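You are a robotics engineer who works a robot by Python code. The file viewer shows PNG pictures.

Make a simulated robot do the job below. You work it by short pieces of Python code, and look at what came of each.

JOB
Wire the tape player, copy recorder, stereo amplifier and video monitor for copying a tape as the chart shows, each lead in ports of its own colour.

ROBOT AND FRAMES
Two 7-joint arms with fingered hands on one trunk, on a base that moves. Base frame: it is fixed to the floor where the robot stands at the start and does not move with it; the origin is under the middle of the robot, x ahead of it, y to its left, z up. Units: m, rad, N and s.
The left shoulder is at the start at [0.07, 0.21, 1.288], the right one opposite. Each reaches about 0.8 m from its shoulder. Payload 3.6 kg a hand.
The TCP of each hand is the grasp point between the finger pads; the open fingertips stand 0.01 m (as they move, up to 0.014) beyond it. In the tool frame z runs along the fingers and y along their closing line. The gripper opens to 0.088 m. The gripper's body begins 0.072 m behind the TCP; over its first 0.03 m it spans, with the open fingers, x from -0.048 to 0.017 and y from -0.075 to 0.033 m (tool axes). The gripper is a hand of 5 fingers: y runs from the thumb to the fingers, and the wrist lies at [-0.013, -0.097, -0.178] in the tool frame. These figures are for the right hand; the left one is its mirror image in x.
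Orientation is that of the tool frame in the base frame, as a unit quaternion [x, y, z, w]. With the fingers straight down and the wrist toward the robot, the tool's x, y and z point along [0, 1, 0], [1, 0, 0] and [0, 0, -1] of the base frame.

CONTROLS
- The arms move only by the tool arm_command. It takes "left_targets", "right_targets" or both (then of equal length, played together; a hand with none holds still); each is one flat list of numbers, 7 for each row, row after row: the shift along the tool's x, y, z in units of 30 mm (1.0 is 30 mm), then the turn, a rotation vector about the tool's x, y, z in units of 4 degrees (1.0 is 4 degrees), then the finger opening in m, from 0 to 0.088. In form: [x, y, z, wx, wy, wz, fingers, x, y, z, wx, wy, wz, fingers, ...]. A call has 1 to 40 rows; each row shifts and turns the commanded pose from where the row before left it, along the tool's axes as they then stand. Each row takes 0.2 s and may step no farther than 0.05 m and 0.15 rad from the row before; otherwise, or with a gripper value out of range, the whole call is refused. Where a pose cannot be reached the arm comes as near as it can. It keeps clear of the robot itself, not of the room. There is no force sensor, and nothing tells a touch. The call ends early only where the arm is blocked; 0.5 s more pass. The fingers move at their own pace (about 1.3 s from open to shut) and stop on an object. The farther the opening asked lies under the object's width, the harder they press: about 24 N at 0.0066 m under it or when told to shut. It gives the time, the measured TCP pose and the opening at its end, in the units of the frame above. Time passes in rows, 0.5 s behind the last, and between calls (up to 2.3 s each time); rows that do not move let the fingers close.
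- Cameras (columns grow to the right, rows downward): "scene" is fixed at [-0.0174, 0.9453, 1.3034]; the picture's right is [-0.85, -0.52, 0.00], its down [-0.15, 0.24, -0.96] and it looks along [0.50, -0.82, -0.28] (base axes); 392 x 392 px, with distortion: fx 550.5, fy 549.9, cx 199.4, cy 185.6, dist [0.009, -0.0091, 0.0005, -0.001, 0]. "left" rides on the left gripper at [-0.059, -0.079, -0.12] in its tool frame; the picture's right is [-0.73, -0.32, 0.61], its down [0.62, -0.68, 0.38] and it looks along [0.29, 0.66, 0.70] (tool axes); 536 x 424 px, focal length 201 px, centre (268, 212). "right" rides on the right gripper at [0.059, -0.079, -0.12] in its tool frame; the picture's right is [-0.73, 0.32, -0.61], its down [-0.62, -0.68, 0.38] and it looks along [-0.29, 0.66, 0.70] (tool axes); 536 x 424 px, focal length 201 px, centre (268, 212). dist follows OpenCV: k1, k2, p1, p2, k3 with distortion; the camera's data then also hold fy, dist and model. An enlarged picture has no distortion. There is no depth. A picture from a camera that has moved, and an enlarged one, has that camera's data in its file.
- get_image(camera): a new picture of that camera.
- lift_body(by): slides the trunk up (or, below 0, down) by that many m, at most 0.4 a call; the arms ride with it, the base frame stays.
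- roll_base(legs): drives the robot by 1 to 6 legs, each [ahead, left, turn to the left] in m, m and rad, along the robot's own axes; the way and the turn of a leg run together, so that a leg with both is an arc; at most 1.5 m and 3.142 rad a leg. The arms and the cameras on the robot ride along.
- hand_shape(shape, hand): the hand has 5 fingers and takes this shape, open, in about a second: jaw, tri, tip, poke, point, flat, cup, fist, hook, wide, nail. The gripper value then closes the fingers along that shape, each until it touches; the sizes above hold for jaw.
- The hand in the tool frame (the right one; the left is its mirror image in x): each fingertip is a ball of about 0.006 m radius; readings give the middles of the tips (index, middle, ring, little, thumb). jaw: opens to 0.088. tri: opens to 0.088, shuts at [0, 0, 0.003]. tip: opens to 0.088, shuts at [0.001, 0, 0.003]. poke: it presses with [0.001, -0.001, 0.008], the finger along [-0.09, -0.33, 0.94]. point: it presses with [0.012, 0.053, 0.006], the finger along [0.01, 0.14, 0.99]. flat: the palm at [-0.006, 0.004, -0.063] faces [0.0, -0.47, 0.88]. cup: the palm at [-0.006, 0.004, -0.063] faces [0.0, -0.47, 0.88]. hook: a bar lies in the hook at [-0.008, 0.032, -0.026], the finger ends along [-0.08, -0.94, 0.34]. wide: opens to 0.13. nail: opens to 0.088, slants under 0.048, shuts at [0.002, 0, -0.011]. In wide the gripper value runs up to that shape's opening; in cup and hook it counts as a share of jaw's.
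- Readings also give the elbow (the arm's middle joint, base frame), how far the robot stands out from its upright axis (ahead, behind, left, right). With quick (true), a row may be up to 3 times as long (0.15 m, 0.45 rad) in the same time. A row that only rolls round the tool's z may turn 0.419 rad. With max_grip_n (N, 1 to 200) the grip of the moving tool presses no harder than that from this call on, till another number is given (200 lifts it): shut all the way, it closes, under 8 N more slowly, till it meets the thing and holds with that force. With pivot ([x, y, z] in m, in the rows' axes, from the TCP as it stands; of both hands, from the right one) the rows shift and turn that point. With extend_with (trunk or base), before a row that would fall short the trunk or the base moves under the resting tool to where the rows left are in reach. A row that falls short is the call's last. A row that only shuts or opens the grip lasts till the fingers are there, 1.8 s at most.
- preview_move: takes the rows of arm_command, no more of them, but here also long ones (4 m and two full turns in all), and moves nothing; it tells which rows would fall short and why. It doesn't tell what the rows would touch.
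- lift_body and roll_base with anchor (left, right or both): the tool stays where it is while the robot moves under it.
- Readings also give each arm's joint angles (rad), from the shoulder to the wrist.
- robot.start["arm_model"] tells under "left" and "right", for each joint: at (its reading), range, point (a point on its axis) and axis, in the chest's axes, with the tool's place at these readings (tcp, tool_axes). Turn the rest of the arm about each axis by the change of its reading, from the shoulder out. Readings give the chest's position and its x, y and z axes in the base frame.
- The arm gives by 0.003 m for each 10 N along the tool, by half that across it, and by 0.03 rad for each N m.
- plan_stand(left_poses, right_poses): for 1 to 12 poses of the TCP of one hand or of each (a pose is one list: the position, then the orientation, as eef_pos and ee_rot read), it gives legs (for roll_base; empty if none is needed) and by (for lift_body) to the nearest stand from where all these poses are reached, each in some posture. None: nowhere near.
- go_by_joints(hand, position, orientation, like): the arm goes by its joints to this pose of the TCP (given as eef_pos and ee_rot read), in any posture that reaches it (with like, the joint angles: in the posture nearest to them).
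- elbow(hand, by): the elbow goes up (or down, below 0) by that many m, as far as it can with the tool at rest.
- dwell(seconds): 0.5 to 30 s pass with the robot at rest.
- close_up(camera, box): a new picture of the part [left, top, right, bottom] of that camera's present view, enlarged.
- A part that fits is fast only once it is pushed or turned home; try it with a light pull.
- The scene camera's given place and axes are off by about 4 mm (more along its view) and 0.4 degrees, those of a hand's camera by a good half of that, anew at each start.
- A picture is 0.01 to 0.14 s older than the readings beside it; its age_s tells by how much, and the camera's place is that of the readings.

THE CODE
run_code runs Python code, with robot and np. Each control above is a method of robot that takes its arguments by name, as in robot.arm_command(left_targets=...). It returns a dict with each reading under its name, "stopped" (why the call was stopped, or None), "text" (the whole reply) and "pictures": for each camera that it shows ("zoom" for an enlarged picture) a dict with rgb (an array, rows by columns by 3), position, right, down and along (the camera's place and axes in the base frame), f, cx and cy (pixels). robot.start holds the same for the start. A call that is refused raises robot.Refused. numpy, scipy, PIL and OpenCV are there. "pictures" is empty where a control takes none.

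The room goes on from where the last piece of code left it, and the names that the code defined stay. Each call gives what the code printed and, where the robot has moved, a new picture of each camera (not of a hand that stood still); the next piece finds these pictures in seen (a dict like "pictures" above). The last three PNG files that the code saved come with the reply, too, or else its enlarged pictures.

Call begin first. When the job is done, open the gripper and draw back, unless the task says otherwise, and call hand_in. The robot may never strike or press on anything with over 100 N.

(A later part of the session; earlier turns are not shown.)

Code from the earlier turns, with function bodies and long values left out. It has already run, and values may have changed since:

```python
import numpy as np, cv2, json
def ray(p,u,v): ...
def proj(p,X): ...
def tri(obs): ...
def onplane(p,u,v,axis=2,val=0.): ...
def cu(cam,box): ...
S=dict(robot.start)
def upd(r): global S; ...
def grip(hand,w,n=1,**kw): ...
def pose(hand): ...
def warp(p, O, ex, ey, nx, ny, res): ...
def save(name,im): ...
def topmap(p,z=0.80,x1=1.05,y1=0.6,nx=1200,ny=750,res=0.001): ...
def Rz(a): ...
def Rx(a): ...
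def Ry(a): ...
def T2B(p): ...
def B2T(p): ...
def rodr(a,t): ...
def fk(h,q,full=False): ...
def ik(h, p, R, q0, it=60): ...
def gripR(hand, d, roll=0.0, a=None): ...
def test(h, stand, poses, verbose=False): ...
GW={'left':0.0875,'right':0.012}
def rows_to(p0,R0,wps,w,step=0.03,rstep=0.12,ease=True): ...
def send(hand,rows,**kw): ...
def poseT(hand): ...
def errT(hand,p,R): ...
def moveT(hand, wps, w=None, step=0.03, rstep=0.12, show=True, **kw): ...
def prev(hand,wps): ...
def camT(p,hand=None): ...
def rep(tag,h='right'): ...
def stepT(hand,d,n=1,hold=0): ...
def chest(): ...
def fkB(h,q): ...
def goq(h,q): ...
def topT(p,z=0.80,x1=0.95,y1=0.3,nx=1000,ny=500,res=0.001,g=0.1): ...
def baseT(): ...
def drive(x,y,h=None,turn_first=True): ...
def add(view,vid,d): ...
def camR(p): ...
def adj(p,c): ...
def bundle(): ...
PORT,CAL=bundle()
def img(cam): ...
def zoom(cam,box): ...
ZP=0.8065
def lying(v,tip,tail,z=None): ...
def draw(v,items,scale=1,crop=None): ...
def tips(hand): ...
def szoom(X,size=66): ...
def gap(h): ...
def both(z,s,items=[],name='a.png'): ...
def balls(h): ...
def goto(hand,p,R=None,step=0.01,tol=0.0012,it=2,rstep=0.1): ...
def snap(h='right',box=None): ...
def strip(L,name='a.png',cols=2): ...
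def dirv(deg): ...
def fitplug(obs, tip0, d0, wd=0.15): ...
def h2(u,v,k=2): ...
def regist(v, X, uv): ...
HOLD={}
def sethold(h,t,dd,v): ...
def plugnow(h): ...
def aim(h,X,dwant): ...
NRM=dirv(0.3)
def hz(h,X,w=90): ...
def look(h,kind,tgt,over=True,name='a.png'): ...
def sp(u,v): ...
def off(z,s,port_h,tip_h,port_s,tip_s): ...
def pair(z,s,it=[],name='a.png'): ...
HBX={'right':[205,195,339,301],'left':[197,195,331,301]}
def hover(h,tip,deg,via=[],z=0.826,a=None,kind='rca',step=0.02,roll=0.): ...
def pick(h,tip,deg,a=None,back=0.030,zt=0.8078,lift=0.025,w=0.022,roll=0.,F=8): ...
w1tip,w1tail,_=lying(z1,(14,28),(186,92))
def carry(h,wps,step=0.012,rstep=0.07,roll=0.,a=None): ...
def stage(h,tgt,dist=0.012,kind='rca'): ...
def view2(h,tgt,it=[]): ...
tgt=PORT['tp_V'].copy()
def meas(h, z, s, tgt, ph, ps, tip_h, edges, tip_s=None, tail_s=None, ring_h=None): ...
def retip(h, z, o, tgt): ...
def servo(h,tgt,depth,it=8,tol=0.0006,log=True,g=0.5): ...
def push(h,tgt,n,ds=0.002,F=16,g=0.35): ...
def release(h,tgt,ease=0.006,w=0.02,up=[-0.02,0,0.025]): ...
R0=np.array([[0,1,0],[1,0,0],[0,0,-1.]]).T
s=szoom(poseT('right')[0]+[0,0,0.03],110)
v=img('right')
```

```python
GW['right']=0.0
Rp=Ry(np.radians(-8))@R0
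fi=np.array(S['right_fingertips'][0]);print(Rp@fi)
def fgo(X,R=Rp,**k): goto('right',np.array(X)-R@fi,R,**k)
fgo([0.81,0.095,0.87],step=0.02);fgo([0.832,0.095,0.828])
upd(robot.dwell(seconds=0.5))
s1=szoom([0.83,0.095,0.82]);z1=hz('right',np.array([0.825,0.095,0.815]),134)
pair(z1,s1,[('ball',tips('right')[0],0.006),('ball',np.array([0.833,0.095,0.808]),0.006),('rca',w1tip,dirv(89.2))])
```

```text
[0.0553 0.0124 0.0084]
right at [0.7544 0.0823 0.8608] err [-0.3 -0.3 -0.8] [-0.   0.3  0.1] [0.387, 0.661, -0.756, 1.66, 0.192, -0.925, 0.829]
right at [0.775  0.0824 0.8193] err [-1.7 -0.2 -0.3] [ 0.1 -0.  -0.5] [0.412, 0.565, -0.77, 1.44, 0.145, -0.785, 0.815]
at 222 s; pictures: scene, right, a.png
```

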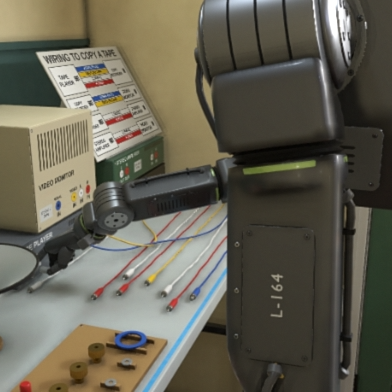

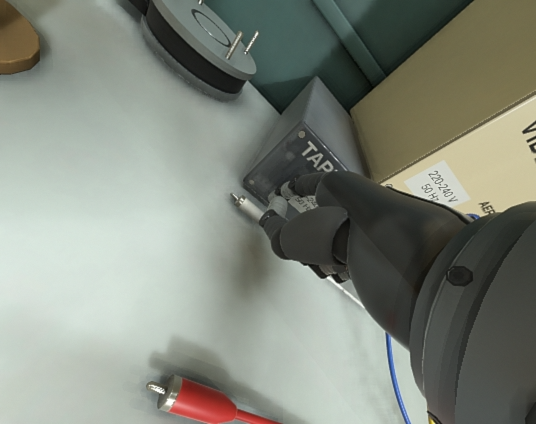

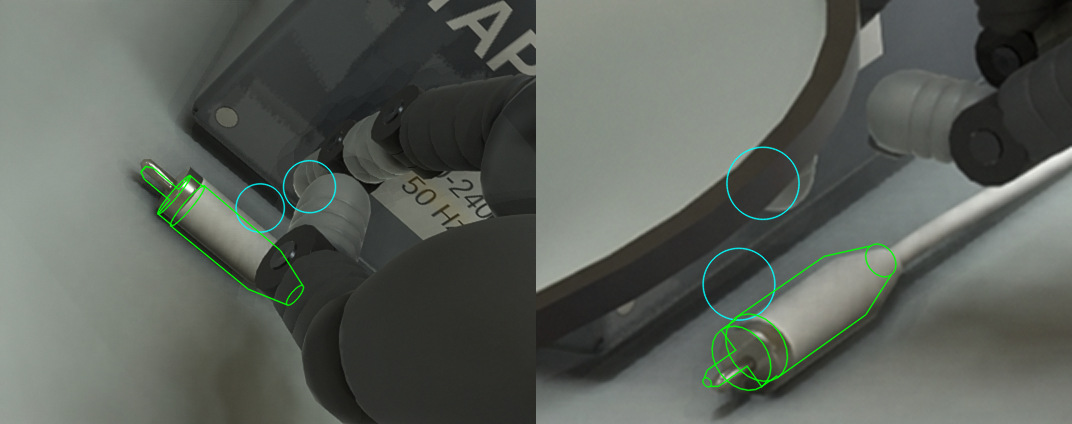

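```python
fgo([0.8335,0.087,0.819],step=0.005);fgo([0.8335,0.087,0.8095],step=0.004,it=0)
print(tips('right')[0])
fgo([0.775,0.083,0.8095],step=0.008,it=0)
stepT('right',[0.003,0,0.0],hold=0);stepT('right',[0,0,0.06],n=3)
moveT('right',[([0.72,0.04,0.90],gripR('right',dirv(80)))])
upd(robot.hand_shape(shape='tip',hand='right'));GW['right']=0.024;grip('right',0.024)
v=img('right');save('a.png',topT(v,ZP,0.86,0.18,600,450,0.0005,0.02))
```

```text
right at [0.7786 0.075  0.8103] err [ 0.4  0.4 -0.3] [0.1 0.2 0.1] [0.419, 0.565, -0.775, 1.389, 0.164, -0.737, 0.792]
right at [0.7791 0.0748 0.8001] err [ 0.9  0.2 -1. ] [-0.4  0.   0.1] [0.415, 0.548, -0.775, 1.356, 0.141, -0.714, 0.796]
[0.8318 0.0863 0.8072]
right at [0.7195 0.0712 0.8017] err [-0.3  0.6  0.6] [ 0.3 -0.3 -0. ] [0.243, 0.66, -0.745, 1.599, 0.051, -0.763, 0.915]
right at [0.7204 0.0411 0.8994] err mm [ 0.4  1.1 -0.6] deg [ 0.  -0.1  0.1] q [0.244, 0.962, -0.613, 1.728, 0.883, -0.569, 0.866]
at 233 s; pictures: scene, right, a.png
```

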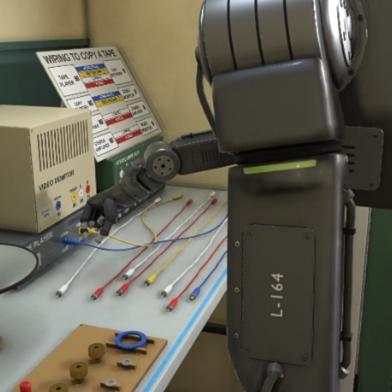

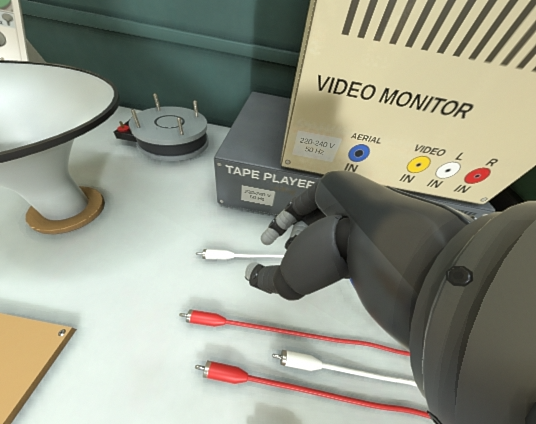

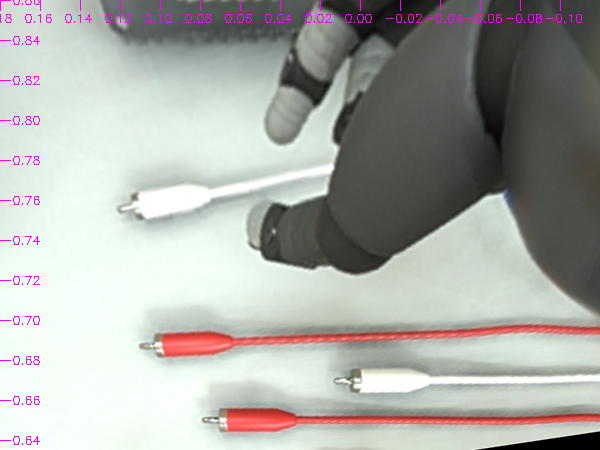

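```python
z1,s1=pick('right',[0.7555,0.122],99.7,F=6,zt=0.8065,back=0.029) if moveT('right',[([0.76,0.093,0.86],gripR('right',dirv(99.7))),([0.76,0.093,0.83],gripR('right',dirv(99.7)))]) else None
```

```text
right at [0.7596 0.0915 0.8311] err mm [-0.4 -1.5  1.1] deg [ 0.1  0.2 -0.4] q [0.517, 0.682, -0.812, 1.204, 1.508, -0.595, -0.063]
right at [0.7597 0.0929 0.815 ] err [-0.7 -0.5  0.5] [ 0.2 -0.2  0.1] [0.506, 0.639, -0.791, 1.127, 1.557, -0.592, -0.173]
down [0.7608 0.0916 0.8094]
shut [0.7594 0.0924 0.8084] gap 20.8 open 13.6 idx [ 0.6 10.5  2.7] th [  1.2 -10.2   1.1]
up [0.76   0.0926 0.8308] gap 20.1 open 12.7 idx [ 0.6 10.5  2.7] th [ 1.7 -9.6  2.1]
at 241 s; pictures: scene, right, a.png
```

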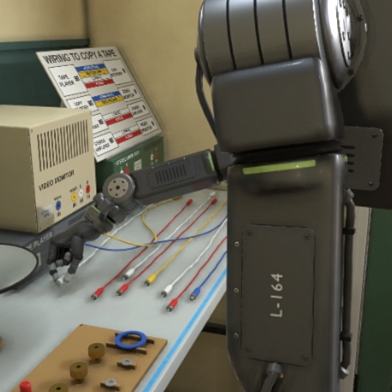

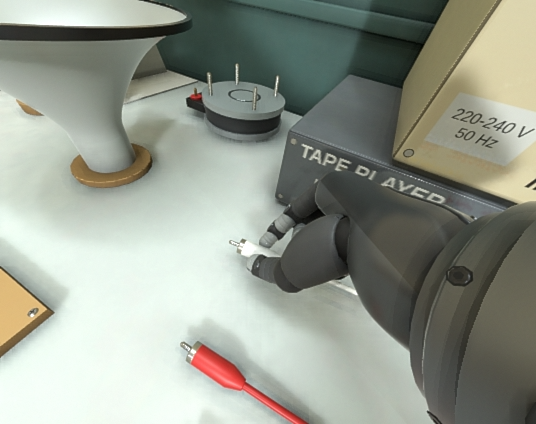

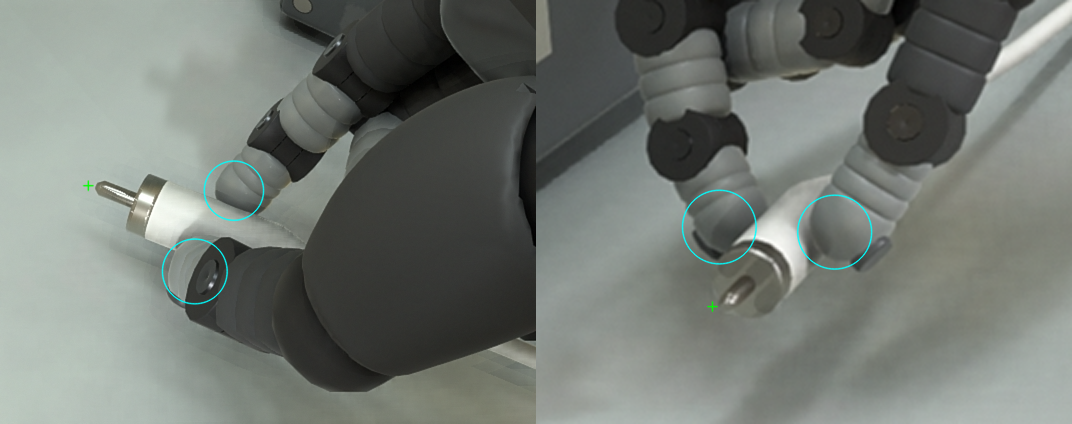

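```python
tgt=PORT['tp_L'].copy()
if carry('right',[([0.68,0.05,0.85],90),([0.635,-0.03,0.86],65),([0.66,-0.11,0.87],30),([0.74,-0.15,0.865],5,0.2),([0.785,-0.158,0.845],0,0.35)],step=0.02,rstep=0.1):
    z1=zoom('right',[180,205,294,295]);s1=szoom(tgt+[-0.04,0,0]);pair(z1,s1)
```

```text
[0.6802 0.0502 0.8509] gap 18.9 open 8.8 idx [1.  9.8 3.4] th [ 1.8 -9.   1.9] [0.236, 0.99, -0.761, 1.651, 1.159, -0.407, 0.503]
[ 0.6335 -0.0308  0.8604] gap 14.3 open 4.2 idx [0.9 8.3 3.2] th [ 1.  -5.9  1.4] [-0.346, 0.953, -0.178, 1.866, 0.524, -0.473, 1.183]
[ 0.6602 -0.1106  0.8684] gap 9.3 open 0.0 idx [1.7 4.7 3.4] th [-0.6 -4.1  1.4] [-0.288, 0.581, 0.099, 1.857, 0.103, -0.876, 1.494]
LOST
at 246 s; pictures: scene, right
```

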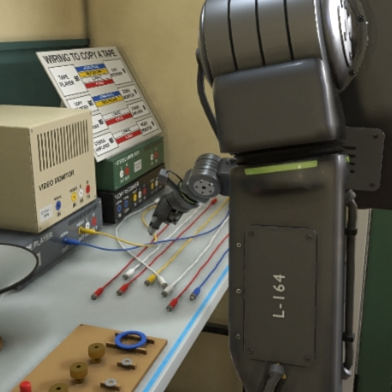

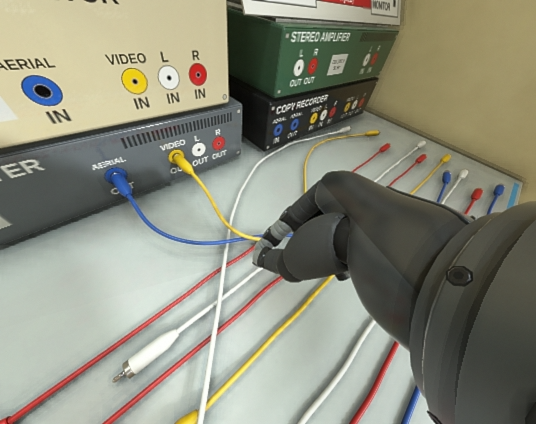

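```python
GW['right']=0.024;grip('right',0.024)
moveT('right',[([0.62,-0.06,0.90],gripR('right',dirv(70))),([0.60,-0.02,0.90],gripR('right',dirv(110),a=np.radians(15)))])
upd(robot.dwell(seconds=0.5))
v=img('right');save('a.png',topT(v,ZP,0.76,0.16,600,560,0.0005,0.02))
s=zoom('scene',[60,200,230,330]);save('b.png',draw(s,[],2))
```

```text
right at [ 0.5996 -0.0196  0.899 ] err mm [-0.4  0.4 -1. ] deg [-0.2 -0.3  0.2] q [0.037, 1.393, -0.661, 1.934, 1.372, -0.4, 0.084]
at 251 s; pictures: scene, right, a.png, b.png
```

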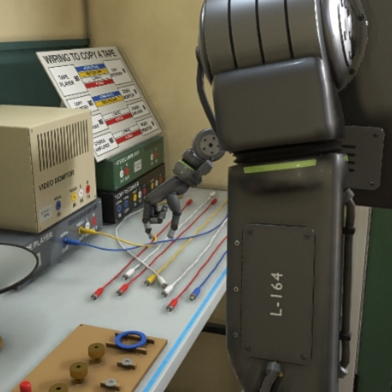

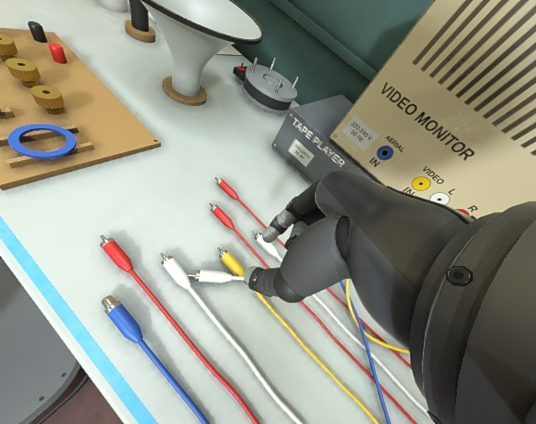

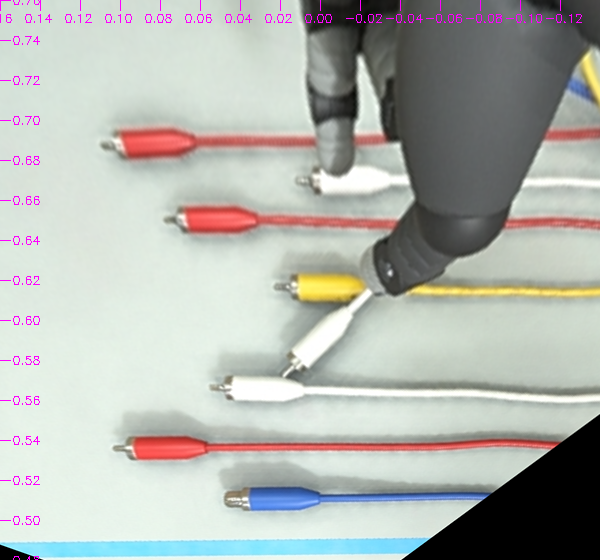

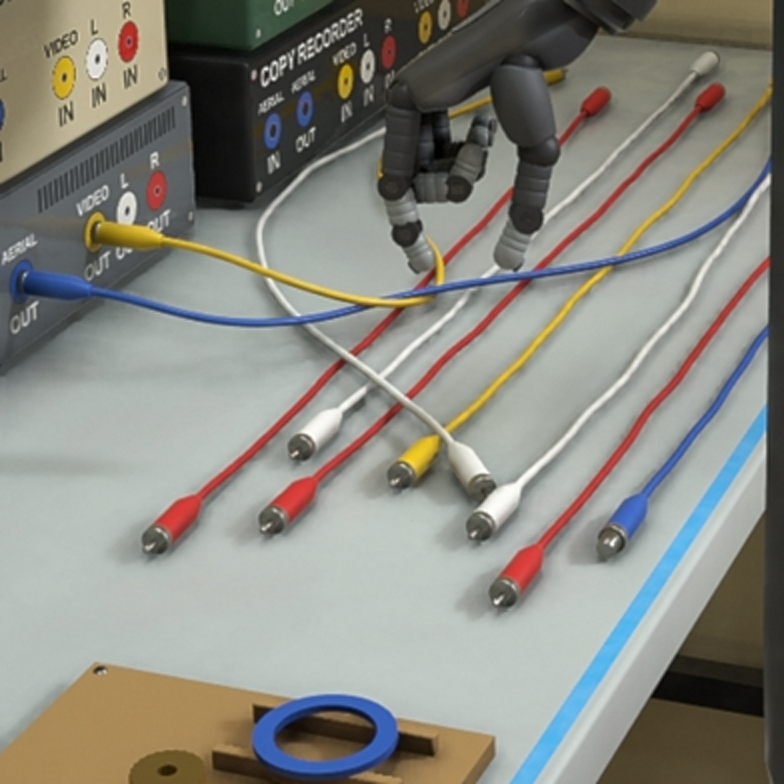

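```python
z1,s1=hover('right',[0.573,0.017],134,a=np.radians(25),z=0.83)
```

```text
right at [ 0.5932 -0.0057  0.8312] err mm [-0.6 -1.2  1.2] deg [0.1 0.4 0.1] q [0.182, 1.031, -0.646, 1.45, 1.904, -0.915, -0.869]
at 254 s; pictures: scene, right, a.png
```

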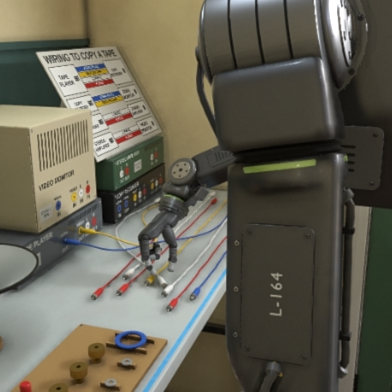

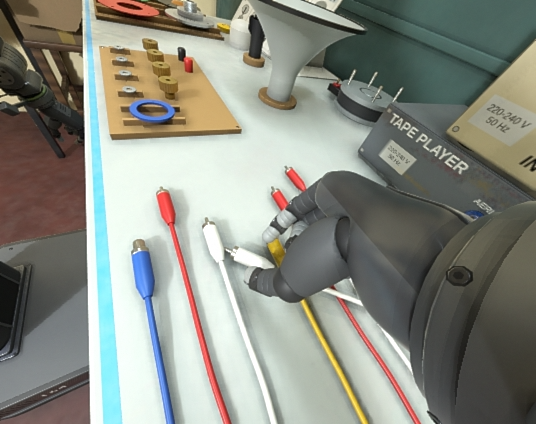

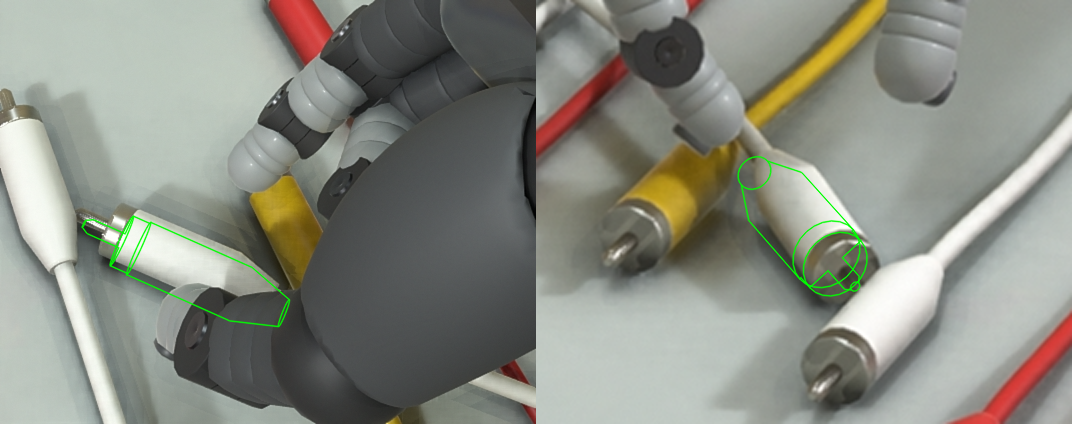

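```python
t,dd=fitplug([(z1,'c',0,(79,213)),(z1,'e',0.006,(136,209)),(z1,'e',0.006,(240,254)),(z1,'e',0.006,(117,259)),(s1,'c',0.047,sp(765,158))],np.array([0.573,0.017,ZP]),dirv(134))
deg=np.degrees(np.arctan2(dd[1],dd[0]))
a25=np.radians(25)
z1,s1=pick('right',t,deg,F=6,zt=0.8065,back=0.025,w=0.018,a=a25,lift=0.02)
def strip2(L,name='a.png',cols=3):
    T=[np.hstack([cv2.resize(z['rgb'][110:330,60:340],None,fx=.75,fy=.75,interpolation=cv2.INTER_AREA),s['rgb'][113:278,113:278]]) for z,s in L]
    while len(T)%cols: T.append(T[0]*0)
    save(name,np.vstack([np.hstack(T[i:i+cols]) for i in range(0,len(T),cols)]))
def gp(h):
    f=np.array(S[h+'_fingertips']);return np.linalg.norm(f[0]-f[4])
L=[snap()]
p0=poseT('right')[0];p1=np.array([0.75,0.09,0.83])
for k in np.linspace(0,1,9)[1:]:
    moveT('right',[(p0+(p1-p0)*k+[0,0.02*np.sin(np.pi*k),0],gripR('right',dirv(deg+(100-deg)*k),a=a25))],step=0.012,rstep=0.05,show=False);print(gap('right'),S['time_s']);L.append(snap())
    if gp('right')<0.0155: break
strip2(L)
```

```text
tip [0.5739 0.0217 0.8024] yaw 128.4 pitch -10.1 maxres 1.3
right at [0.5894 0.0029 0.8135] err [-0.   0.8 -1. ] [ 0.1 -0.1  0.3] [0.12, 1.018, -0.639, 1.468, 1.894, -0.799, -0.826]
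down [0.589  0.0027 0.8093]
shut [0.5888 0.0018 0.8109] gap 19.0 open 5.0 idx [1.1 8.5 2.7] th [  1.8 -10.5   1.9]
up [0.5882 0.0023 0.8276] gap 19.9 open 7.7 idx [1.2 9.  2.9] th [  0.8 -10.9   3.3]
gap 19.9 open 6.6 idx [1.2 9.  2.9] th [  0.8 -10.9   3.3] 260.9
gap 19.9 open 6.1 idx [1.2 9.  2.9] th [  0.8 -10.9   3.3] 262.1
gap 19.9 open 6.1 idx [1.2 9.  2.9] th [  0.8 -10.9   3.3] 263.3
gap 19.9 open 6.1 idx [1.2 9.  2.9] th [  0.8 -10.9   3.3] 264.7
gap 19.9 open 6.1 idx [1.2 9.  2.9] th [  0.8 -10.9   3.3] 265.7
gap 19.9 open 6.1 idx [1.2 9.  2.9] th [  0.8 -10.9   3.3] 267.0
gap 19.9 open 6.1 idx [1.2 9.  2.9] th [  0.8 -10.9   3.3] 268.4
gap 19.9 open 6.1 idx [1.2 9.  2.9] th [  0.8 -10.9   3.3] 269.6
at 270 s; pictures: scene, right, a.png
```

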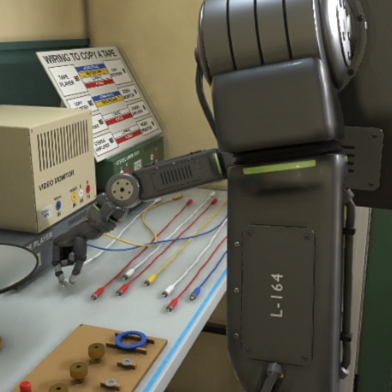

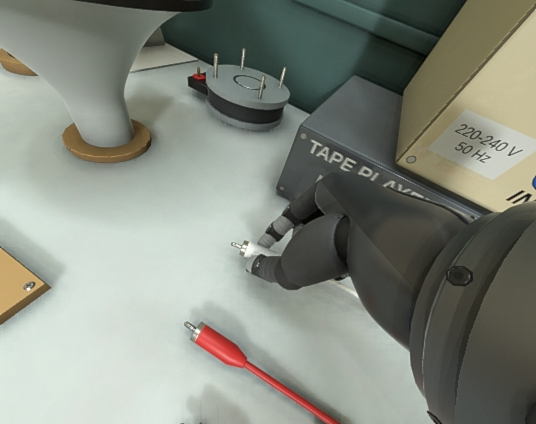

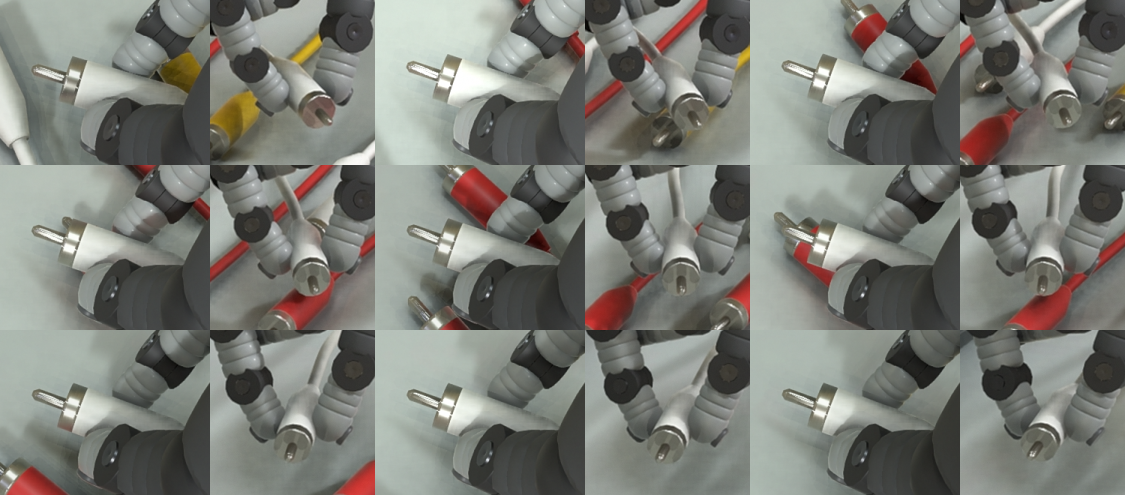

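```python
L=[snap()]
for p,ang in(([0.75,0.08,0.83],85),([0.752,0.07,0.83],70),([0.755,0.06,0.83],55),([0.755,0.05,0.83],40),([0.75,0.08,0.83],90),([0.75,0.08,0.855],90),([0.75,0.08,0.88],90),([0.75,0.09,0.83],90)):
    moveT('right',[(p,gripR('right',dirv(ang),a=a25))],step=0.012,rstep=0.07,show=False);print(ang,gap('right'),S['time_s']);L.append(snap())
    if gp('right')<0.0165: break
strip2(L)
```

```text
85 gap 19.9 open 6.1 idx [1.2 9.  2.9] th [  0.8 -10.9   3.3] 271.3
70 gap 19.9 open 6.1 idx [1.2 9.  2.9] th [  0.8 -10.9   3.3] 272.8
55 gap 19.9 open 6.1 idx [1.2 9.  2.9] th [  0.8 -10.9   3.3] 274.4
40 gap 19.9 open 6.1 idx [1.2 9.  2.9] th [  0.8 -10.9   3.3] 276.0
90 gap 19.9 open 6.1 idx [1.2 9.  2.9] th [  0.8 -10.9   3.3] 279.0
90 gap 19.9 open 6.1 idx [1.2 9.  2.9] th [  0.8 -10.9   3.3] 280.4
90 gap 19.9 open 6.1 idx [1.2 9.  2.9] th [  0.8 -10.9   3.3] 281.8
90 gap 19.9 open 6.1 idx [1.2 9.  2.9] th [  0.8 -10.9   3.3] 283.7
at 284 s; pictures: scene, right, a.png
```

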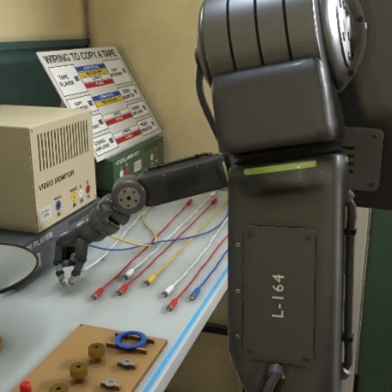

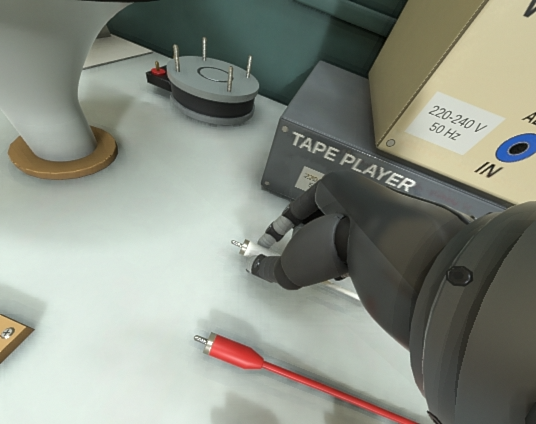

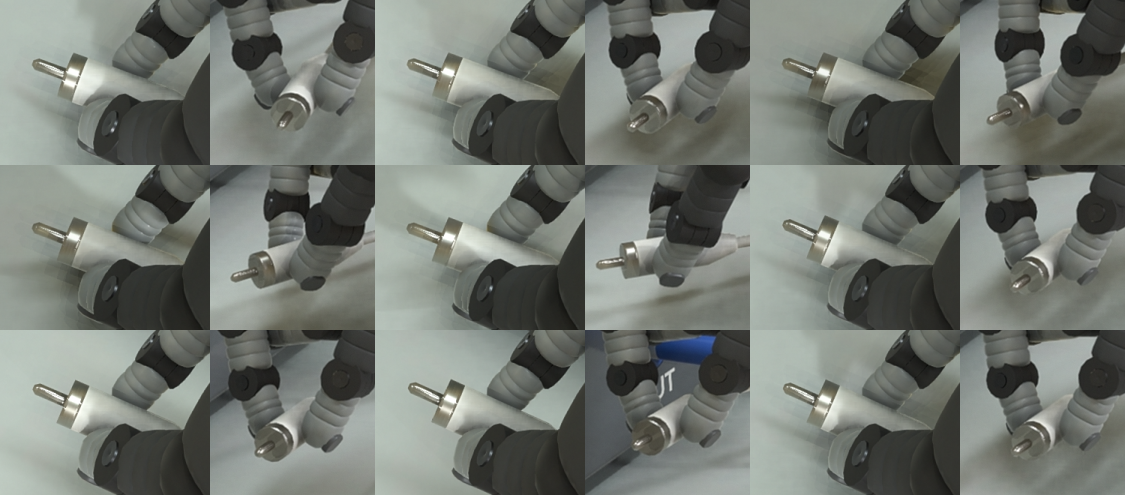

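```python
def carry2(h,wps,a=None,step=0.012,rstep=0.06,pics=True,name='c.png',gmin=0.0168):
    L=[]
    for w in wps:
        p,ang=w[:2];rl=w[2] if len(w)>2 else 0.;aa=w[3] if len(w)>3 else a
        r=moveT(h,[(p,gripR(h,dirv(ang),rl,a=aa))],step=step,rstep=rstep,show=False);print(poseT(h)[0],ang,gap(h)[:18],S[h+'_joint angles'])
        if pics: L.append(snap(h,HBX[h]))
        if gp(h)<gmin or r['stopped']:
            print('WEAK/LOST');
            if pics: strip2(L,name)
            return False
    if pics: strip2(L,name)
    return True
tgt=PORT['tp_L'].copy();a30=np.radians(30)
ok=carry2('right',[([0.72,0.04,0.84],80),([0.705,-0.01,0.85],60),([0.705,-0.06,0.86],40),([0.72,-0.11,0.865],20),([0.745,-0.15,0.865],5,0.1,a30),([0.775,-0.16,0.85],0,0.3,np.radians(33))],a=a25)
if ok:
    z1=zoom('right',[180,205,294,295]);s1=szoom(tgt+[-0.04,0,0]);pair(z1,s1)
```

```text
[0.7211 0.0386 0.8414] 80 gap 19.9 open 6.1  [0.248, 0.843, -0.649, 1.595, 0.717, -0.583, 0.833]
[ 0.7049 -0.0097  0.8508] 60 gap 19.9 open 6.1  [0.019, 0.796, -0.379, 1.73, 0.358, -0.75, 1.236]
[ 0.7044 -0.058   0.8589] 40 gap 19.1 open 6.1  [-0.042, 0.698, -0.225, 1.763, 0.126, -0.962, 1.496]
[ 0.7185 -0.1123  0.8665] 20 gap 19.1 open 6.1  [0.042, 0.592, -0.136, 1.665, -0.03, -1.145, 1.655]
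[ 0.745  -0.1491  0.8642] 5 gap 19.1 open 6.1  [0.168, 0.506, -0.052, 1.477, -0.065, -1.161, 1.791]
[ 0.7763 -0.1592  0.8496] 0 gap 19.1 open 6.1  [0.298, 0.483, -0.005, 1.255, 0.106, -1.077, 1.787]
at 296 s; pictures: scene, right, c.png, a.png
```

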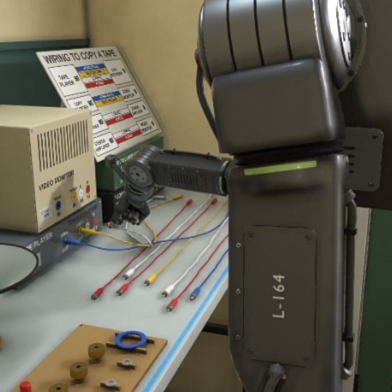

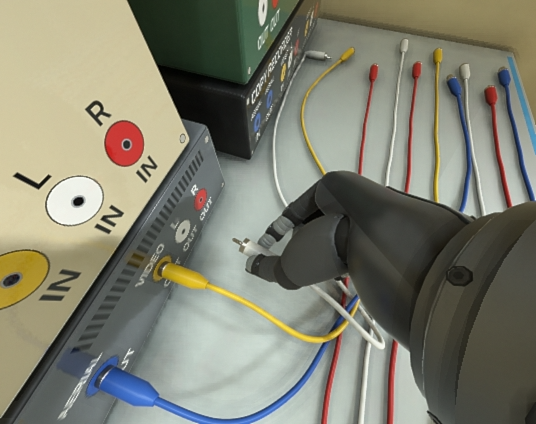

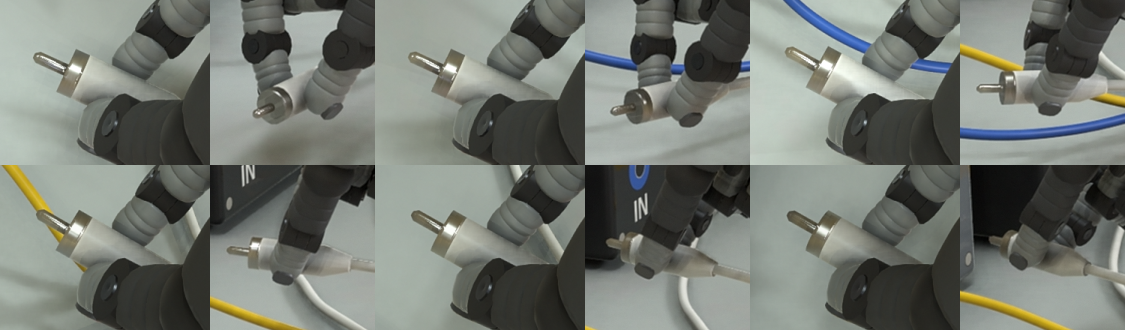

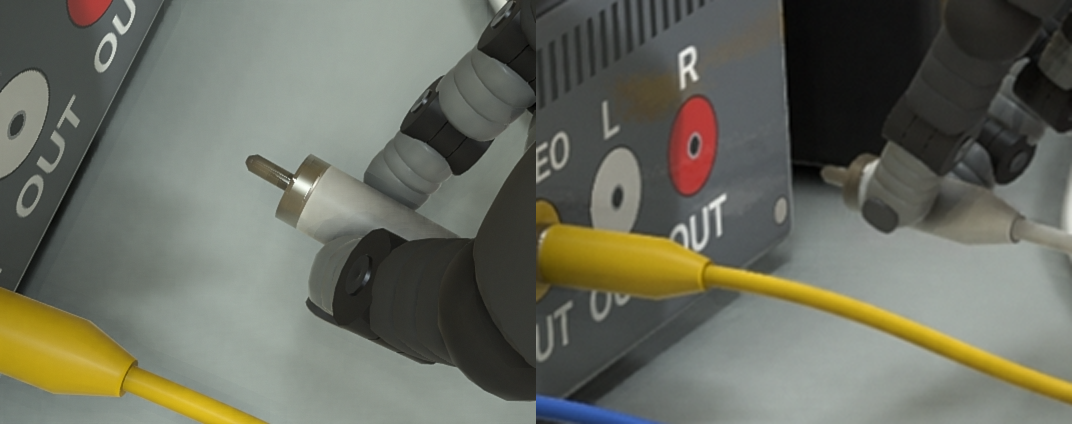

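```python
zz,ss,t,dd=meas('right',z1,s1,tgt,(17,124),(619,195),(246,158),[(331,166),(420,215),(299,228),(322,243)],(822,172),(1018,229))
pair(zz,ss,[('rca',t,dd)],'b.png')
p1,R1=aim('right',tgt-NRM*0.007,NRM)
def camfront(h,p,R): return (p+R@np.array([0.059 if h=='right' else -0.059,-0.079,-0.12]))[0]+0.02
print('camera front at home',camfront('right',p1,R1)+0.007+0.015)
z1,s1=stage('right',tgt,0.007)
```

```text
tip [ 0.8029 -0.1631  0.8492] yaw -8.4 pitch 4.9 maxres 1.3
offset [43.   6.4 -7.9] axis-mid [-0.1 -1.4 -1.3]
camera front at home 0.8459308650855055
right at [ 0.8125 -0.1579  0.8438] err [ 0.4 -1.  -0.2] [-0.1  0.1  0.5] [0.506, 0.482, -0.091, 0.976, 0.201, -1.018, 1.555]
pred off [6.5 0.6 0.2] gap 19.1 open 6.1 idx [1.2 9.  2.9] th [  2.1 -10.1   2.7]
at 302 s; pictures: scene, right, b.png, a.png
```

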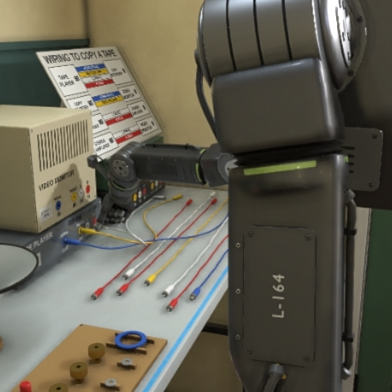

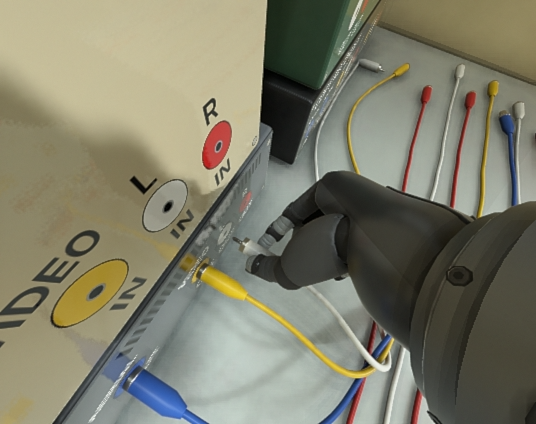

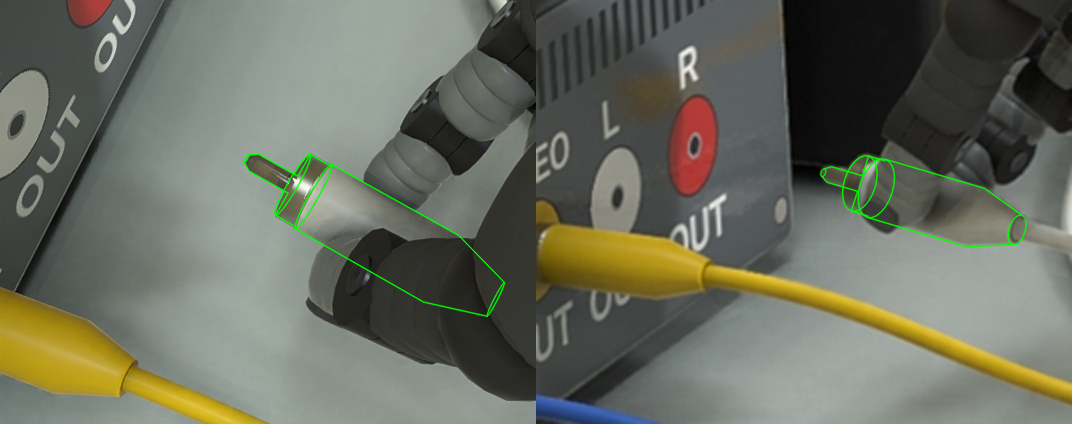

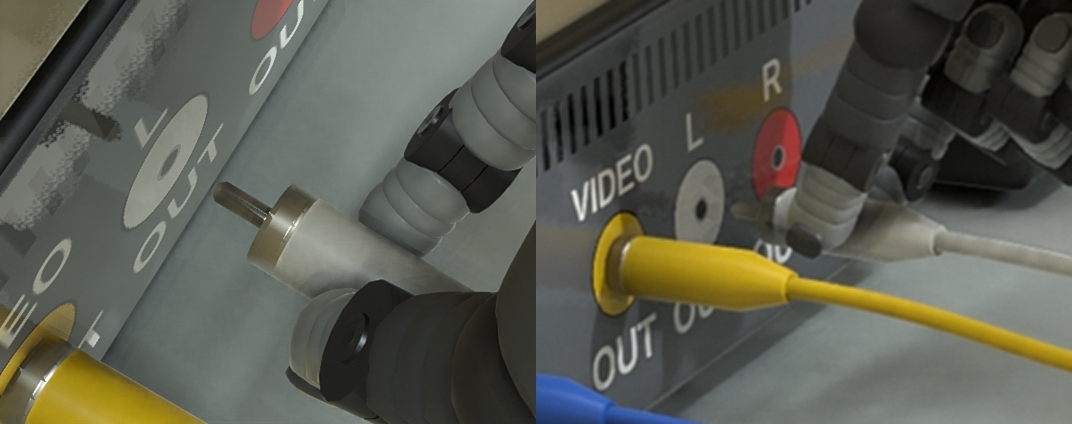

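```python
o=off(z1,s1,(171,160),(214,185),(702,210),(733,210));retip('right',z1,o,tgt)
servo('right',tgt,-0.002)
z1,s1=view2('right',tgt)
```

```text
port [ 0.8461 -0.158   0.84  ] [0.0004, 0.0004] tip [ 0.8389 -0.1578  0.841 ] [0.0005, 0.0005] offset mm [ 7.2 -0.2 -0.9]
 cmd [ 5.2 -0.2 -0.9] off [ 1.6  0.1 -0.3]
pred off [ 1.6  0.1 -0.3] gap 19.1 open 6.1 idx [1.2 9.  2.9] th [  2.1 -10.1   2.7]
at 306 s; pictures: scene, right, a.png
```

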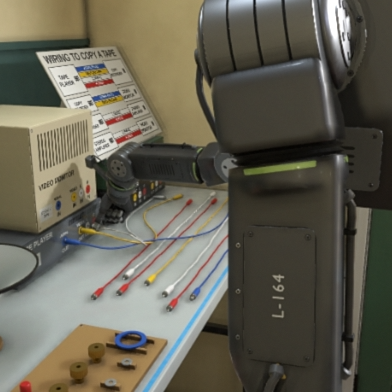

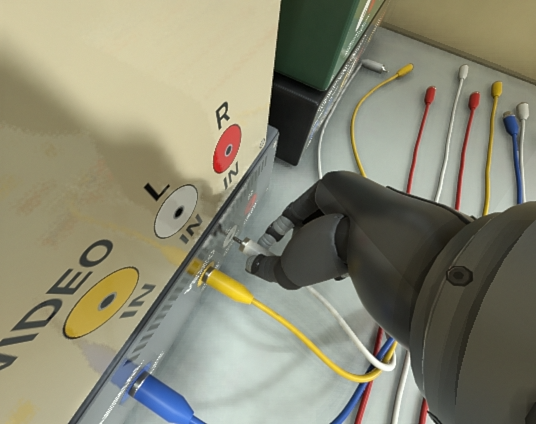

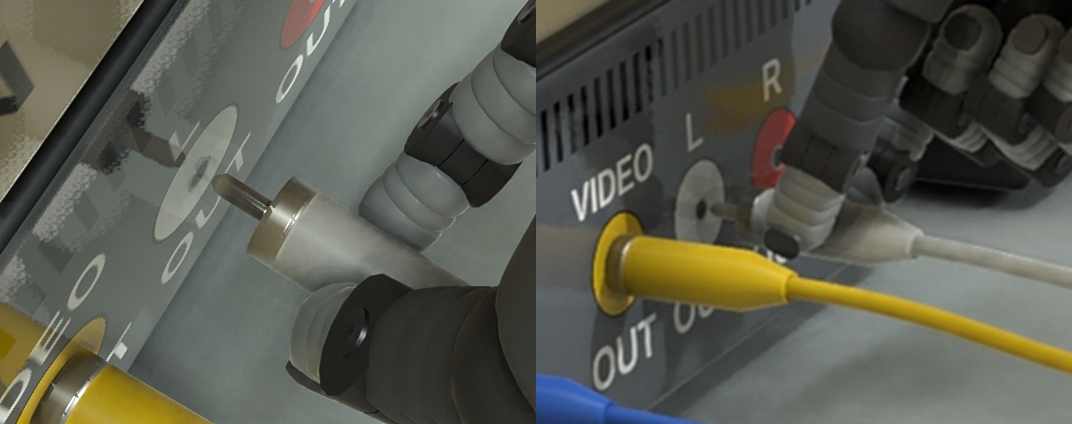

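```python
o=off(z1,s1,(201,172),(214,178),(702,210),(711,208));retip('right',z1,o,tgt)
stepT('right',NRM*0.0052+[0,0.6*o[1],0.6*o[2]],n=3,hold=2)
z1,s1=view2('right',tgt)
```

```text
port [ 0.8461 -0.1576  0.8402] [0.0006, 0.0006] tip [ 0.844  -0.1576  0.8408] [0.0006, 0.0006] offset mm [ 2.1  0.  -0.7]
pred off [-1.2 -0.7 -0.4] gap 20.0 open 6.1 idx [1.2 9.  2.9] th [  1.8 -11.    2.8]
at 309 s; pictures: scene, right, a.png
```

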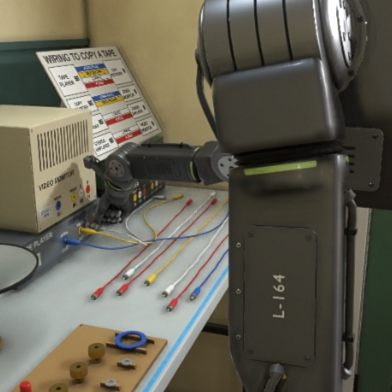

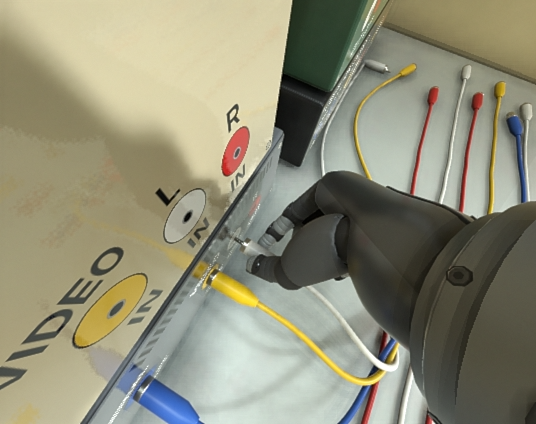

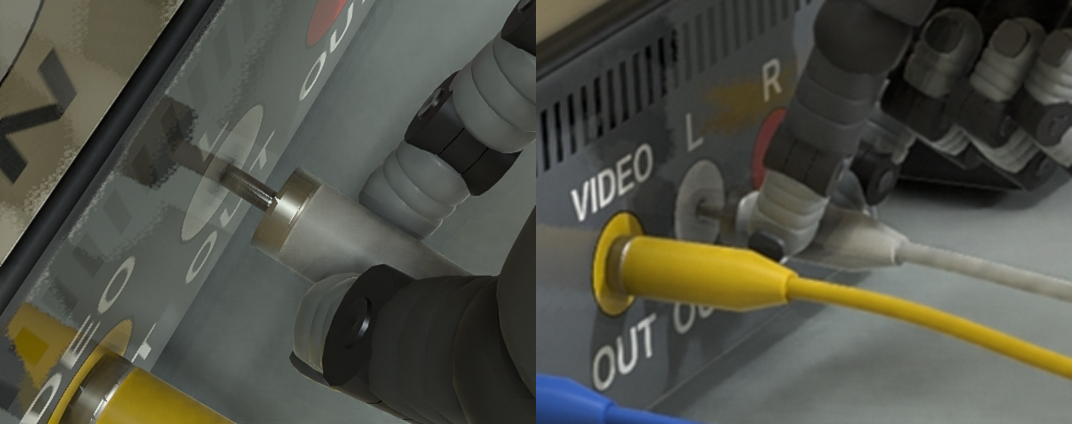

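```python
push('right',tgt,1,F=None)
def lean(h,deg):
    # pivot the hand about the fingertip line; the plug stays
    t,dd=plugnow(h);s=1 if h=='right' else -1
    send(h,[[0,0,0,0,s*deg/4/2,0,GW[h]]]*2+[[0]*6+[GW[h]]]);p,R=poseT(h);HOLD[h]=(R.T@(t-p),R.T@dd)
    print('tool z',R[:,2])
print(poseT('right')[1][:,2])
push('right',tgt,2,F=14)
lean('right',4)
z1,s1=view2('right',tgt)
```

```text
off [-3.9  0.3  0.8] gap 19.0 
[ 0.4265  0.3264 -0.8435]
 off [-4.6  1.   0.3] gap 18.1 
 off [-4.4  0.2  1. ] gap 18.3 
tool z [ 0.4868  0.3255 -0.8106]
pred off [-4.4  0.2  1. ] gap 18.1 open 4.4 idx [0.5 7.9 3.3] th [  1.3 -10.2   2.9]
at 313 s; pictures: scene, right, a.png
```

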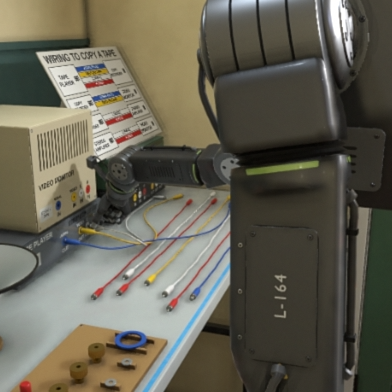

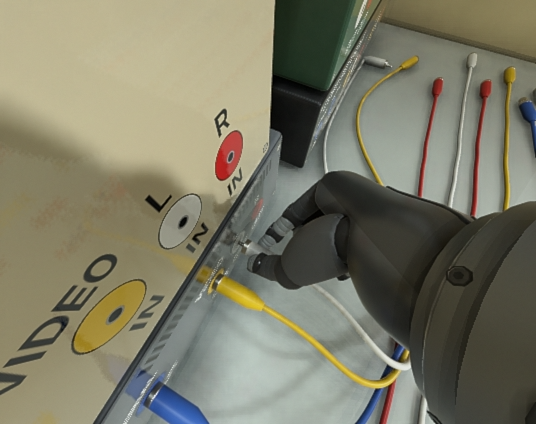

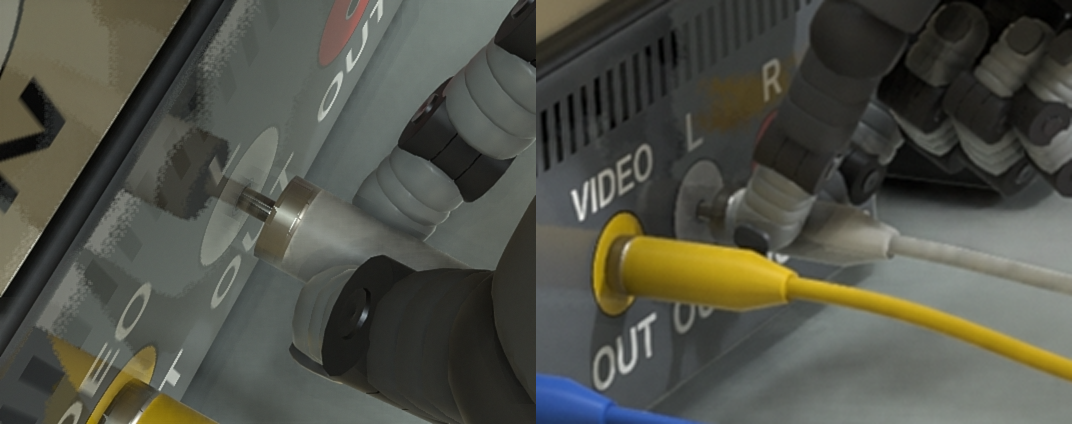

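```python
push('right',tgt,5,F=17)
z1,s1=view2('right',tgt)
```

```text
off [-7.4 -0.3 -0.6] gap 18.1 
 off [-9.4  0.6  0.4] gap 18.2 
 off [-8.5  1.1 -1.2] gap 17.8 
 off [-12.5   0.1   0.4] gap 17.8 
 off [-12.3  -0.4  -1.4] gap 17.8 
pred off [-12.3  -0.4  -1.4] gap 17.8 open 4.7 idx [0.5 7.9 3.3] th [ 0.3 -9.9  2.8]
at 316 s; pictures: scene, right, a.png
```

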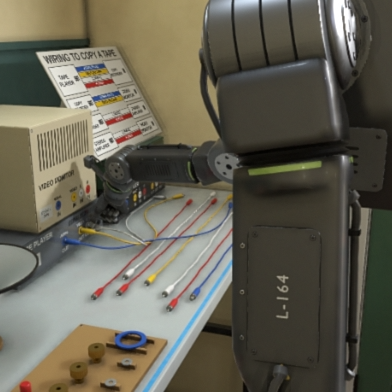

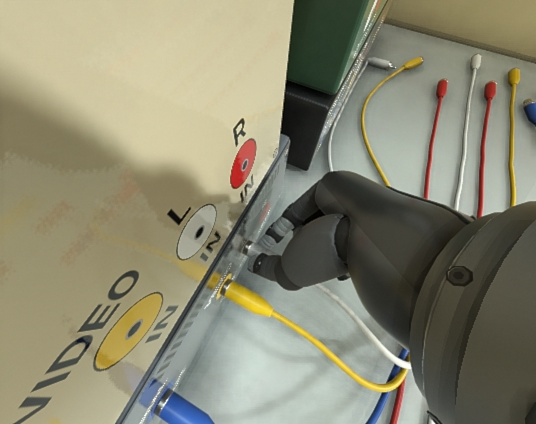

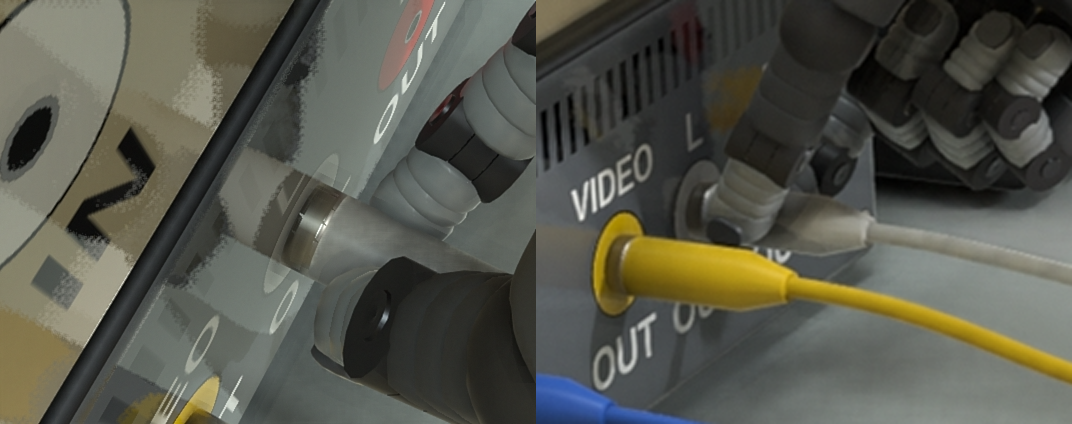

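```python
release('right',tgt,ease=0.0095,w=0.018,up=[-0.02,-0.008,0.025])
moveT('right',[([0.76,-0.16,0.90],None),([0.68,-0.02,0.90],gripR('right',dirv(60))),([0.66,0.05,0.88],gripR('right',dirv(90)))],w=0.024)
upd(robot.dwell(seconds=0.5))
s=zoom('scene',[20,180,240,330]);save('c.png',draw(s,[],2))
```

```text
eased [-10.2  -0.9  -1.1]
right at [0.6584 0.0497 0.8821] err mm [-1.6 -0.3  2.1] deg [ 0.1 -0.3 -0.1] q [0.028, 1.005, -0.497, 1.813, 1.087, -0.511, 0.538]
at 324 s; pictures: scene, right, b.png, c.png
```

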